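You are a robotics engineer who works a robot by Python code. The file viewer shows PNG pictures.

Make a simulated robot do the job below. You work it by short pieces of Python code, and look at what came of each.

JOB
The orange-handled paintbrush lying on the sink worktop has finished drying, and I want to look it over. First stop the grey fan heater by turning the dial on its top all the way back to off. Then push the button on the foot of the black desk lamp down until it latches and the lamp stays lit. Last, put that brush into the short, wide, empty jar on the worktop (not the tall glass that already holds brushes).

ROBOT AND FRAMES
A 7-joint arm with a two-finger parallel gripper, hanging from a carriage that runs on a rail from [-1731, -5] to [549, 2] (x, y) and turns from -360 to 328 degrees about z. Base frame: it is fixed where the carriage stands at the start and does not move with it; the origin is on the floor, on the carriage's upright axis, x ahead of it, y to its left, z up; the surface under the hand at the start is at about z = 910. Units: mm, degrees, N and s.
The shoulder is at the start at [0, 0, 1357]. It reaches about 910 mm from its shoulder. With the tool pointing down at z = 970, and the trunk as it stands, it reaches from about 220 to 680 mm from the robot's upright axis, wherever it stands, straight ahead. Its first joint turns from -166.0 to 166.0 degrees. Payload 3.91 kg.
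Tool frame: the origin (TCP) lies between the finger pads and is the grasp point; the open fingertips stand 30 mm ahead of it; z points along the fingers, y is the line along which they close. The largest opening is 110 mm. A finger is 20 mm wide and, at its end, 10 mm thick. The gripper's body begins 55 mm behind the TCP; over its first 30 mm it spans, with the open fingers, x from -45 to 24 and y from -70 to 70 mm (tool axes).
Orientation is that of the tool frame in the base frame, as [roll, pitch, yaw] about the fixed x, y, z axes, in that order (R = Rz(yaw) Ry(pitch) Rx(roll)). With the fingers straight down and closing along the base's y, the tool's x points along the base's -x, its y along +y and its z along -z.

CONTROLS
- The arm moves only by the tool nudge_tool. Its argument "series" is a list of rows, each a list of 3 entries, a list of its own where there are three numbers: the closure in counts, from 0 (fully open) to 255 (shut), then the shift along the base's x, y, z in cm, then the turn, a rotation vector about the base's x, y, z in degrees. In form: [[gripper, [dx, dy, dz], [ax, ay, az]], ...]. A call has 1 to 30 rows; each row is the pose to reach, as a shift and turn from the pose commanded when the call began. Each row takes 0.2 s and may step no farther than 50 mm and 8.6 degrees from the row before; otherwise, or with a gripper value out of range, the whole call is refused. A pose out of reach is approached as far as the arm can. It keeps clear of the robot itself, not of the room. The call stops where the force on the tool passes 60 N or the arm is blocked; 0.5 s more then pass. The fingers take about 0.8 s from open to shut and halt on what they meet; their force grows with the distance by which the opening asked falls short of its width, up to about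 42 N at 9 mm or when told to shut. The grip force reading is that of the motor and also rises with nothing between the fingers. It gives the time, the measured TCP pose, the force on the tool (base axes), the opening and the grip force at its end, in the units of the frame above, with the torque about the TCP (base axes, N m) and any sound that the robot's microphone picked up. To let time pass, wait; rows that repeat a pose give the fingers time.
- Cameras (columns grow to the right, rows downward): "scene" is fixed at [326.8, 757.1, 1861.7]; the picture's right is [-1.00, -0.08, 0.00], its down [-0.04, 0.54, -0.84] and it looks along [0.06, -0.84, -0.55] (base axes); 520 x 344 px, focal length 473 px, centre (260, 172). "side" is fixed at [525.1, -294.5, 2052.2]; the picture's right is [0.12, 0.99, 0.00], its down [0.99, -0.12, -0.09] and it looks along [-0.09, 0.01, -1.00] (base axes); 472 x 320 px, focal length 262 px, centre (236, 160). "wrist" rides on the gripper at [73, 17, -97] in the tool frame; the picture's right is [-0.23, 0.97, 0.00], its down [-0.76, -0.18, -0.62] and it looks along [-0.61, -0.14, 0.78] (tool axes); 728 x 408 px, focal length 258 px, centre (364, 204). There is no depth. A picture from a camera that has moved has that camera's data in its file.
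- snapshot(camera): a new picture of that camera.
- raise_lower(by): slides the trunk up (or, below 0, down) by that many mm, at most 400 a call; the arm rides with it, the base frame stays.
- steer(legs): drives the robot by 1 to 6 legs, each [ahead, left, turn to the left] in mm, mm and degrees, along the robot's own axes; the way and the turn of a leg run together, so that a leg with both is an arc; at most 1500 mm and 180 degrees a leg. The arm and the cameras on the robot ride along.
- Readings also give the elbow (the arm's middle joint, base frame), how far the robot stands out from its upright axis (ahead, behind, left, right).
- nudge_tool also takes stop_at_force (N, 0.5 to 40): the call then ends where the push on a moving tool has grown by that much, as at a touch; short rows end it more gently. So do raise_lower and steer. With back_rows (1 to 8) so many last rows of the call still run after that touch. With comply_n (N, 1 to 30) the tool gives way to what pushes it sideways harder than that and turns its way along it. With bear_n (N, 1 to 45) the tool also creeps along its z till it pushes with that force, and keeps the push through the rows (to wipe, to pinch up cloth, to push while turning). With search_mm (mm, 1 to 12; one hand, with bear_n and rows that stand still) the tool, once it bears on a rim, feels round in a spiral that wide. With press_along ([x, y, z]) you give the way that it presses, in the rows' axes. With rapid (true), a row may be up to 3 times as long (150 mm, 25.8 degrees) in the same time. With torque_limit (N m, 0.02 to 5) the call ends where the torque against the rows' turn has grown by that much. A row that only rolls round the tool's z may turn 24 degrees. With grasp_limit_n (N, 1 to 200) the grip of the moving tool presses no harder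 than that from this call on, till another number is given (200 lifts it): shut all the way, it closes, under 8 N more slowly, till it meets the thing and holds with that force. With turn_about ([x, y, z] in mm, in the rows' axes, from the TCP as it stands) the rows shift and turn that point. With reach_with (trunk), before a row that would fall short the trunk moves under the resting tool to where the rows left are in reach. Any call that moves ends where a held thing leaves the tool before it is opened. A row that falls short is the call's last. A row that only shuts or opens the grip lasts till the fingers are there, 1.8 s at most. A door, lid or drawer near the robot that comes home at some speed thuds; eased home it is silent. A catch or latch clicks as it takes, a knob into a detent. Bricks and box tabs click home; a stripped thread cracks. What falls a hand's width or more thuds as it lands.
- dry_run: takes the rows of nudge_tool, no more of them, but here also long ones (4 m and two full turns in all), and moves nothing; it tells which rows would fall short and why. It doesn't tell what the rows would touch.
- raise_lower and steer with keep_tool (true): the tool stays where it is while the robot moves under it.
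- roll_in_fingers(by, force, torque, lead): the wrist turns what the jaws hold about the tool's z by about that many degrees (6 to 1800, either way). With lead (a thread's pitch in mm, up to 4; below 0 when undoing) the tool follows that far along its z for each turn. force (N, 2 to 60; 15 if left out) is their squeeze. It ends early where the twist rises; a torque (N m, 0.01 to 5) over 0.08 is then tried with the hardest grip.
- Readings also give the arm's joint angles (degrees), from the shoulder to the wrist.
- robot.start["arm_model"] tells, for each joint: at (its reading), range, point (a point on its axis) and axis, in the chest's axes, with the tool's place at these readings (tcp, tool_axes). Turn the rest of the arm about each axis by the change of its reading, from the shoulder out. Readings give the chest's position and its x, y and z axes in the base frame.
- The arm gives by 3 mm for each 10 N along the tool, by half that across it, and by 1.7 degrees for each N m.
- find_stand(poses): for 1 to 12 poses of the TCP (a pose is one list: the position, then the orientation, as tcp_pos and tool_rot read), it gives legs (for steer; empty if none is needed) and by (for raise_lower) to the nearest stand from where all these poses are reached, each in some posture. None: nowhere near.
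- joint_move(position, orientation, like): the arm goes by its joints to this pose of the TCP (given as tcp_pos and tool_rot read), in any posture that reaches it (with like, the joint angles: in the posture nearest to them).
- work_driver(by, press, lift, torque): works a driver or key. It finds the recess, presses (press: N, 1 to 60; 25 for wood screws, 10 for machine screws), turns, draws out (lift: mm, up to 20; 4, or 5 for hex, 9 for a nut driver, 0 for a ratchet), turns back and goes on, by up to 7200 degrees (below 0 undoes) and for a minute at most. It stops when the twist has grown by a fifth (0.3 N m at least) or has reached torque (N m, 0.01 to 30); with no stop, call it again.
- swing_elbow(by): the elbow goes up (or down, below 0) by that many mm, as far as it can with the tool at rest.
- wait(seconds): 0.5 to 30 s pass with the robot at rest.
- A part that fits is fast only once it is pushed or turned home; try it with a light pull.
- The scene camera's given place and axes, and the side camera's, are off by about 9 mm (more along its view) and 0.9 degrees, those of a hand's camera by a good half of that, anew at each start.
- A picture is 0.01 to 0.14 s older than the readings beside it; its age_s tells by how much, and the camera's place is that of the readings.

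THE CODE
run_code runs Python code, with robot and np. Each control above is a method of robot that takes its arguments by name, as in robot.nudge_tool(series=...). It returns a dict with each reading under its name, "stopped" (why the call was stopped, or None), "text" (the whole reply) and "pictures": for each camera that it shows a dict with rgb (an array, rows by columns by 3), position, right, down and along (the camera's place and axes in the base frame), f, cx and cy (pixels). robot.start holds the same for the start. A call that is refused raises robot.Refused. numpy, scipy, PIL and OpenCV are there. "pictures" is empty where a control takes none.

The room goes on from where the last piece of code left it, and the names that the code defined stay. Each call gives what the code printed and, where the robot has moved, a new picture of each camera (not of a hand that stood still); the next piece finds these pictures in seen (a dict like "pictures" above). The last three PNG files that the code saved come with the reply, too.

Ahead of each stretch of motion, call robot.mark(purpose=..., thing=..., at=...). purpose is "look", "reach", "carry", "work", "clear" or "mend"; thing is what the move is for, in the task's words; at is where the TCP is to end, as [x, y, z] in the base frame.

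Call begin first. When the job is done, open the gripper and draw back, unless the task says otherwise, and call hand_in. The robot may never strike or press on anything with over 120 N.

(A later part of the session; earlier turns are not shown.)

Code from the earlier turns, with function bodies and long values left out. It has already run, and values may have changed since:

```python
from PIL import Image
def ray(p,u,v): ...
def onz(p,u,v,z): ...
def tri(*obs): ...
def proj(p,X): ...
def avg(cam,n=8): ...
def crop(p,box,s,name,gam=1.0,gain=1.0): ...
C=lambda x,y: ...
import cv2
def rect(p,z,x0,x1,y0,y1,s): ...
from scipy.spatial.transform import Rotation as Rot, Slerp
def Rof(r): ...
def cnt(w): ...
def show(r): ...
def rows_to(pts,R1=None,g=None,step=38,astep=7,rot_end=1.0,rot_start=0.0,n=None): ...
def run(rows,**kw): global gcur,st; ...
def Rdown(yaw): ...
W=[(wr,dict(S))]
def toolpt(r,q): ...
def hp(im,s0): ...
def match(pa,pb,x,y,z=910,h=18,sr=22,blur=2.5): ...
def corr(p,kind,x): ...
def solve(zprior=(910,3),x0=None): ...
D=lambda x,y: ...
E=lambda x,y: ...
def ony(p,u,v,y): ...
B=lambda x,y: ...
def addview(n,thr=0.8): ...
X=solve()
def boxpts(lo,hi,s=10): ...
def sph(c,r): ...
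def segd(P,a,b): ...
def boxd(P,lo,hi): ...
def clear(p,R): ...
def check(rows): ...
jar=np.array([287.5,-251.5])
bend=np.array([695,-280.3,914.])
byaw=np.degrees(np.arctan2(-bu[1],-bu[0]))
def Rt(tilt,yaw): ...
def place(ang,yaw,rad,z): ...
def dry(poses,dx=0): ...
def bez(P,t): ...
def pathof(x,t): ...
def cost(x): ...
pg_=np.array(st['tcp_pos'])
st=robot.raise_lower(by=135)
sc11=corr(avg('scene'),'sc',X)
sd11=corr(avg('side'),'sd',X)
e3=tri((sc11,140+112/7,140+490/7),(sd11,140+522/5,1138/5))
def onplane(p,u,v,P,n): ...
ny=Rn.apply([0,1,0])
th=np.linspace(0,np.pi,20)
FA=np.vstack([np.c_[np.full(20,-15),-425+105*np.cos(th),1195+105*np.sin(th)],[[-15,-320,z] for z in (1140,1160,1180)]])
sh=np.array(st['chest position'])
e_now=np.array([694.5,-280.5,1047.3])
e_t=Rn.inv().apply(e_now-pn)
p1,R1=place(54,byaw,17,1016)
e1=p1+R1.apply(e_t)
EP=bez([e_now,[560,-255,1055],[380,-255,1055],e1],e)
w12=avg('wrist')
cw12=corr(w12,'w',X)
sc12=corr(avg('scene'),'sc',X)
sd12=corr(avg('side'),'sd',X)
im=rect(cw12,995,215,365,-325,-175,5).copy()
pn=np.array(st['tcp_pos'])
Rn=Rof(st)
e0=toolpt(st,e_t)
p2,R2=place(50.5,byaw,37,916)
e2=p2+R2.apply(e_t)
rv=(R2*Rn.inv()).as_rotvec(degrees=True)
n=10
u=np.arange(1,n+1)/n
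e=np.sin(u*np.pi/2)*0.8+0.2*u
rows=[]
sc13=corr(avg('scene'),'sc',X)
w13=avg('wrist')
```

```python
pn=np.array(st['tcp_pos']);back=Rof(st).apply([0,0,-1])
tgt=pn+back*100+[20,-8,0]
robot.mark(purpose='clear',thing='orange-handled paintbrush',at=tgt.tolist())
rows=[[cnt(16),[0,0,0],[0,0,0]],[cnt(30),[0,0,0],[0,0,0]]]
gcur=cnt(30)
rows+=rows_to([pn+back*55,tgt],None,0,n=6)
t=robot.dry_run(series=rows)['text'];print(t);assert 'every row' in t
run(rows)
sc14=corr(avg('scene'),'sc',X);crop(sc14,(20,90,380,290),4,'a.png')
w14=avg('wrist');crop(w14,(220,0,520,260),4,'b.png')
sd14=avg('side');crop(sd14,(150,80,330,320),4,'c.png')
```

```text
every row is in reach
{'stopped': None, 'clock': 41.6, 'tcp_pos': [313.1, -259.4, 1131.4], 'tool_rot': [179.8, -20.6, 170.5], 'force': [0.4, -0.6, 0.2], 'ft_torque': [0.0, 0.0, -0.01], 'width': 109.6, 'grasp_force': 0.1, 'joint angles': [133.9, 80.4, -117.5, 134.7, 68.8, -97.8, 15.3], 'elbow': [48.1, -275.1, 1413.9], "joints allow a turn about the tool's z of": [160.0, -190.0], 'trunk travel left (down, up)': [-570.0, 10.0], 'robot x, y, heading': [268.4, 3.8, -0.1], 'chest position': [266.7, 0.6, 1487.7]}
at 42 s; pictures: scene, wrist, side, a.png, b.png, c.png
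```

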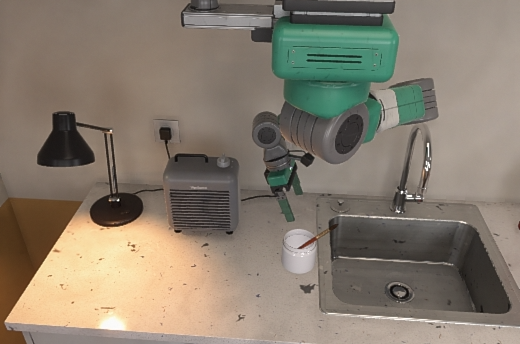

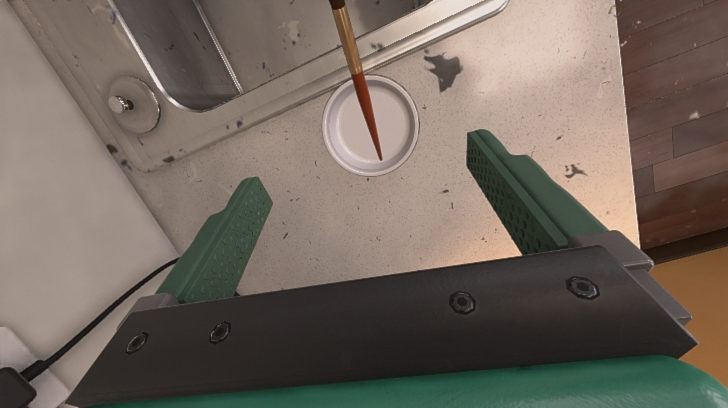

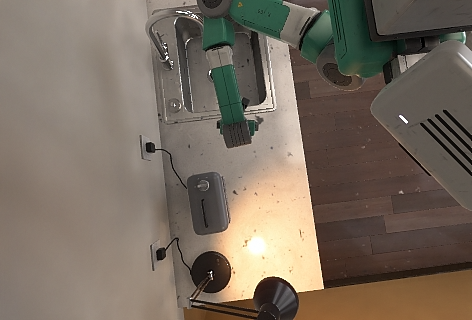

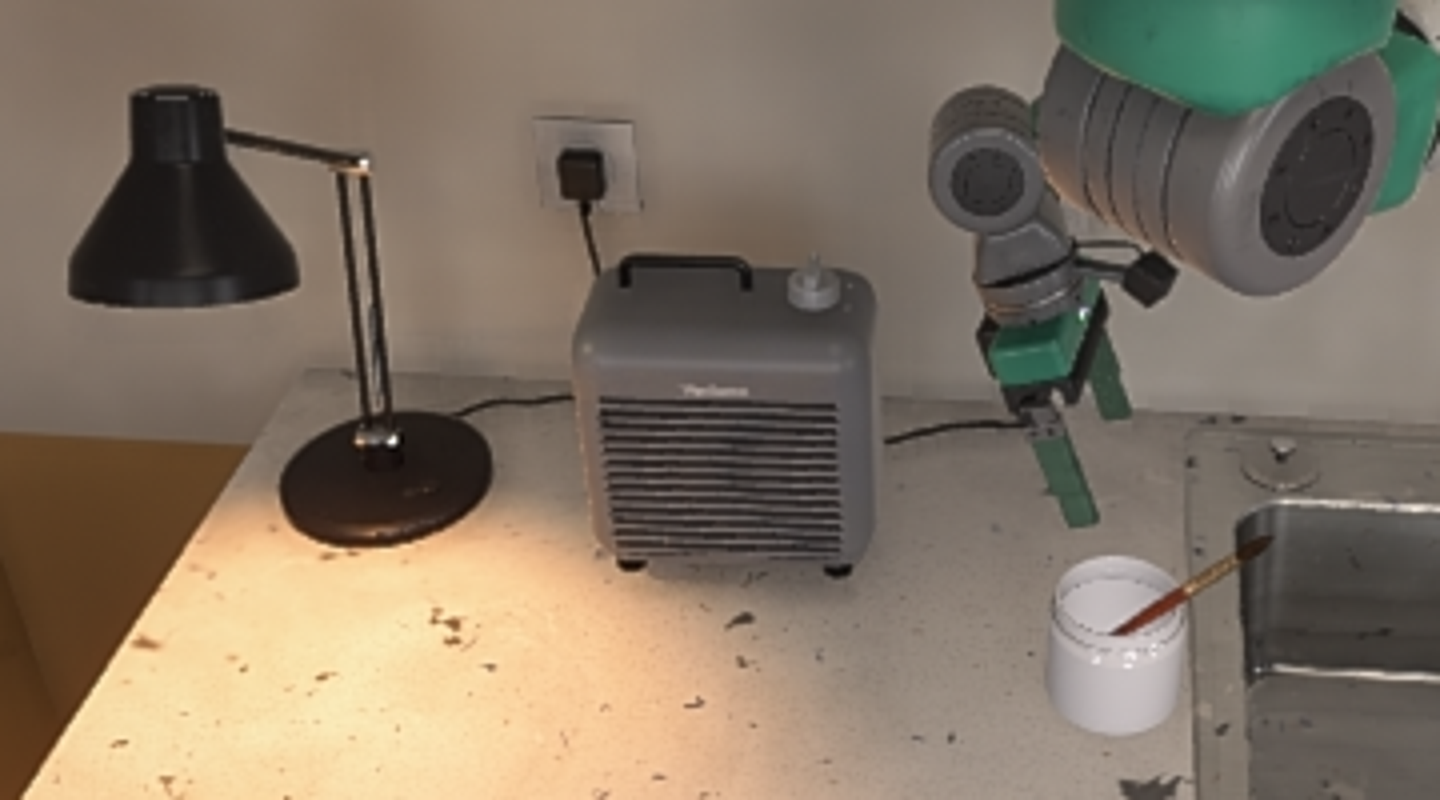

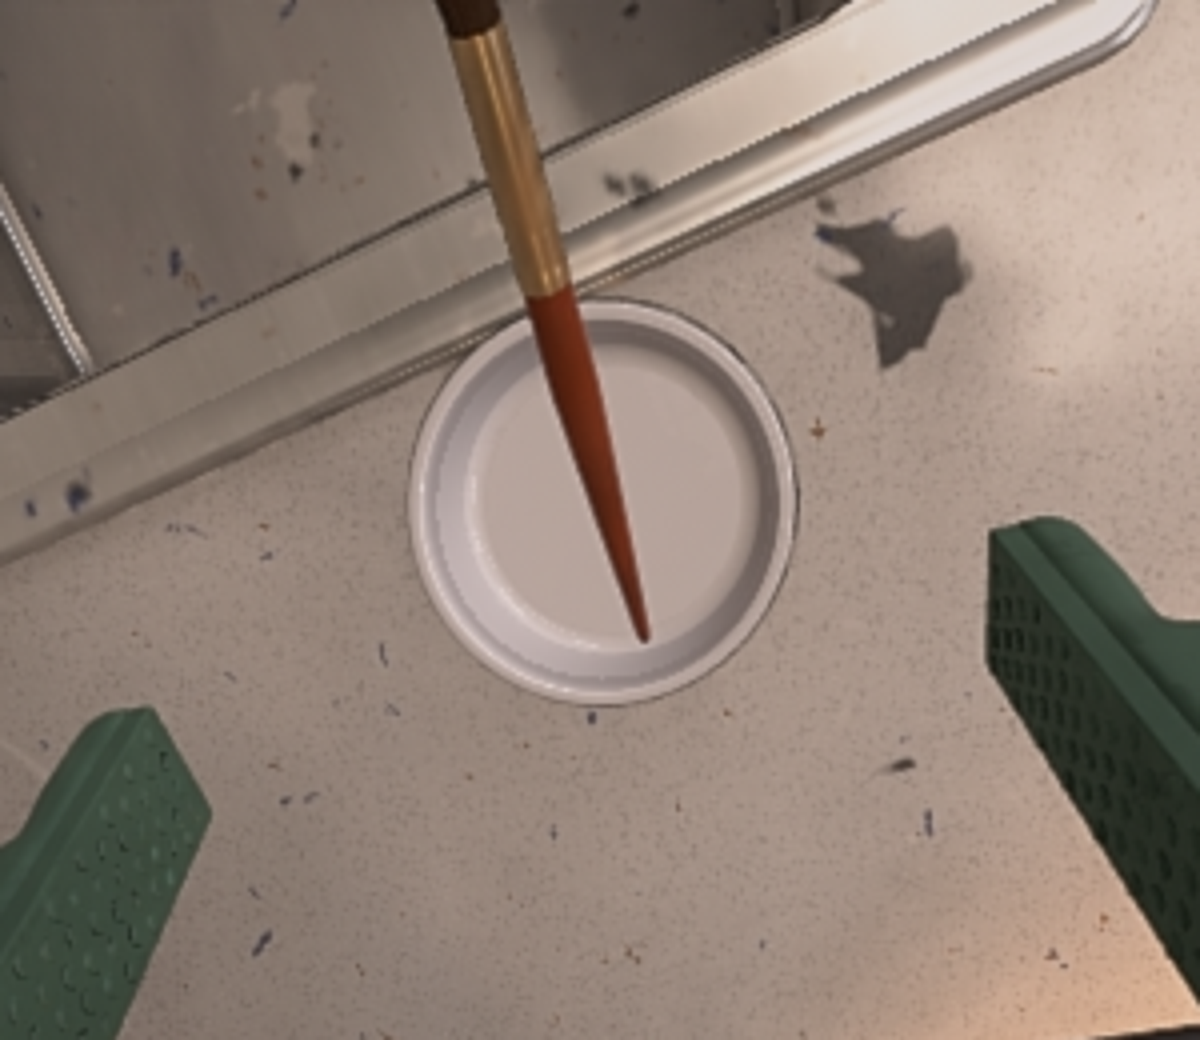

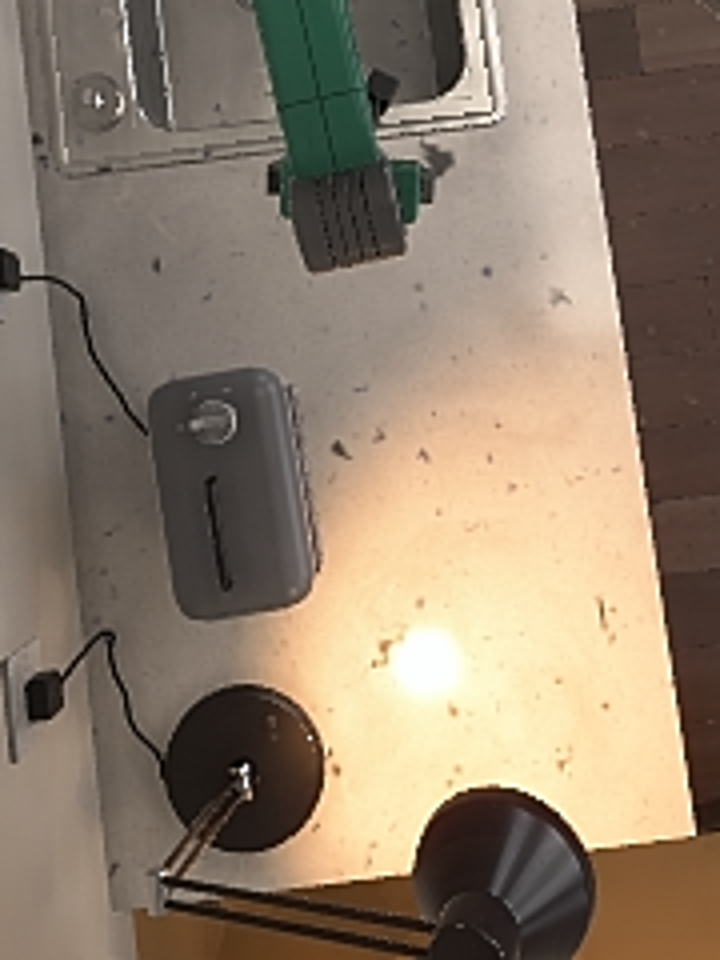

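```python
r=robot.wait(seconds=2);print(r.get('heard'))
w15=avg('wrist')
print(np.abs(w15['rgb']-w14['rgb'])[0:180,315:425].mean(),np.abs(w15['rgb']-w14['rgb'])[0:180,315:425].max())
crop(w15,(220,0,520,260),3,'b.png')
```

```text
None
5.763680555555555 67.5
at 44 s; pictures: scene, wrist, side, b.png
```

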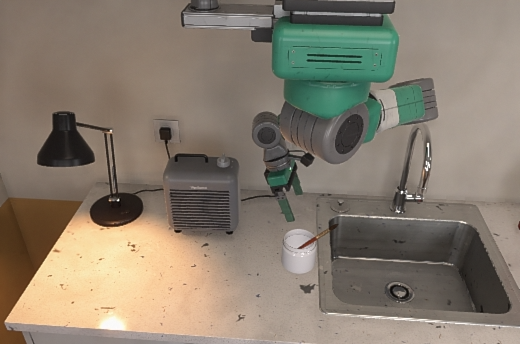

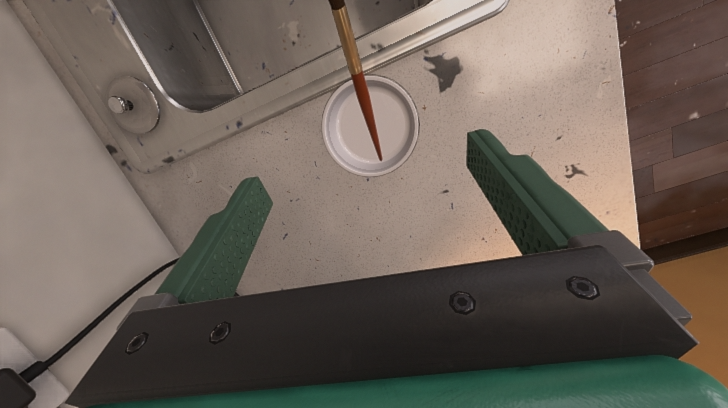

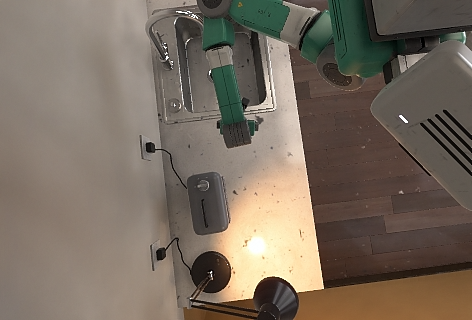

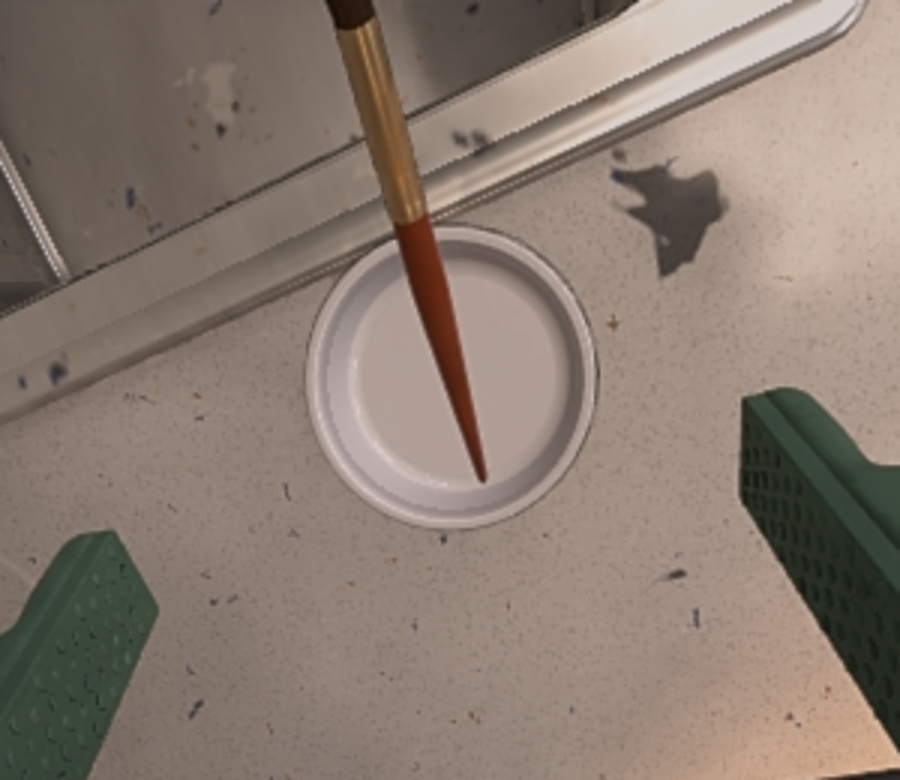

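Request:
hand_in()

```text
Handed in.
```

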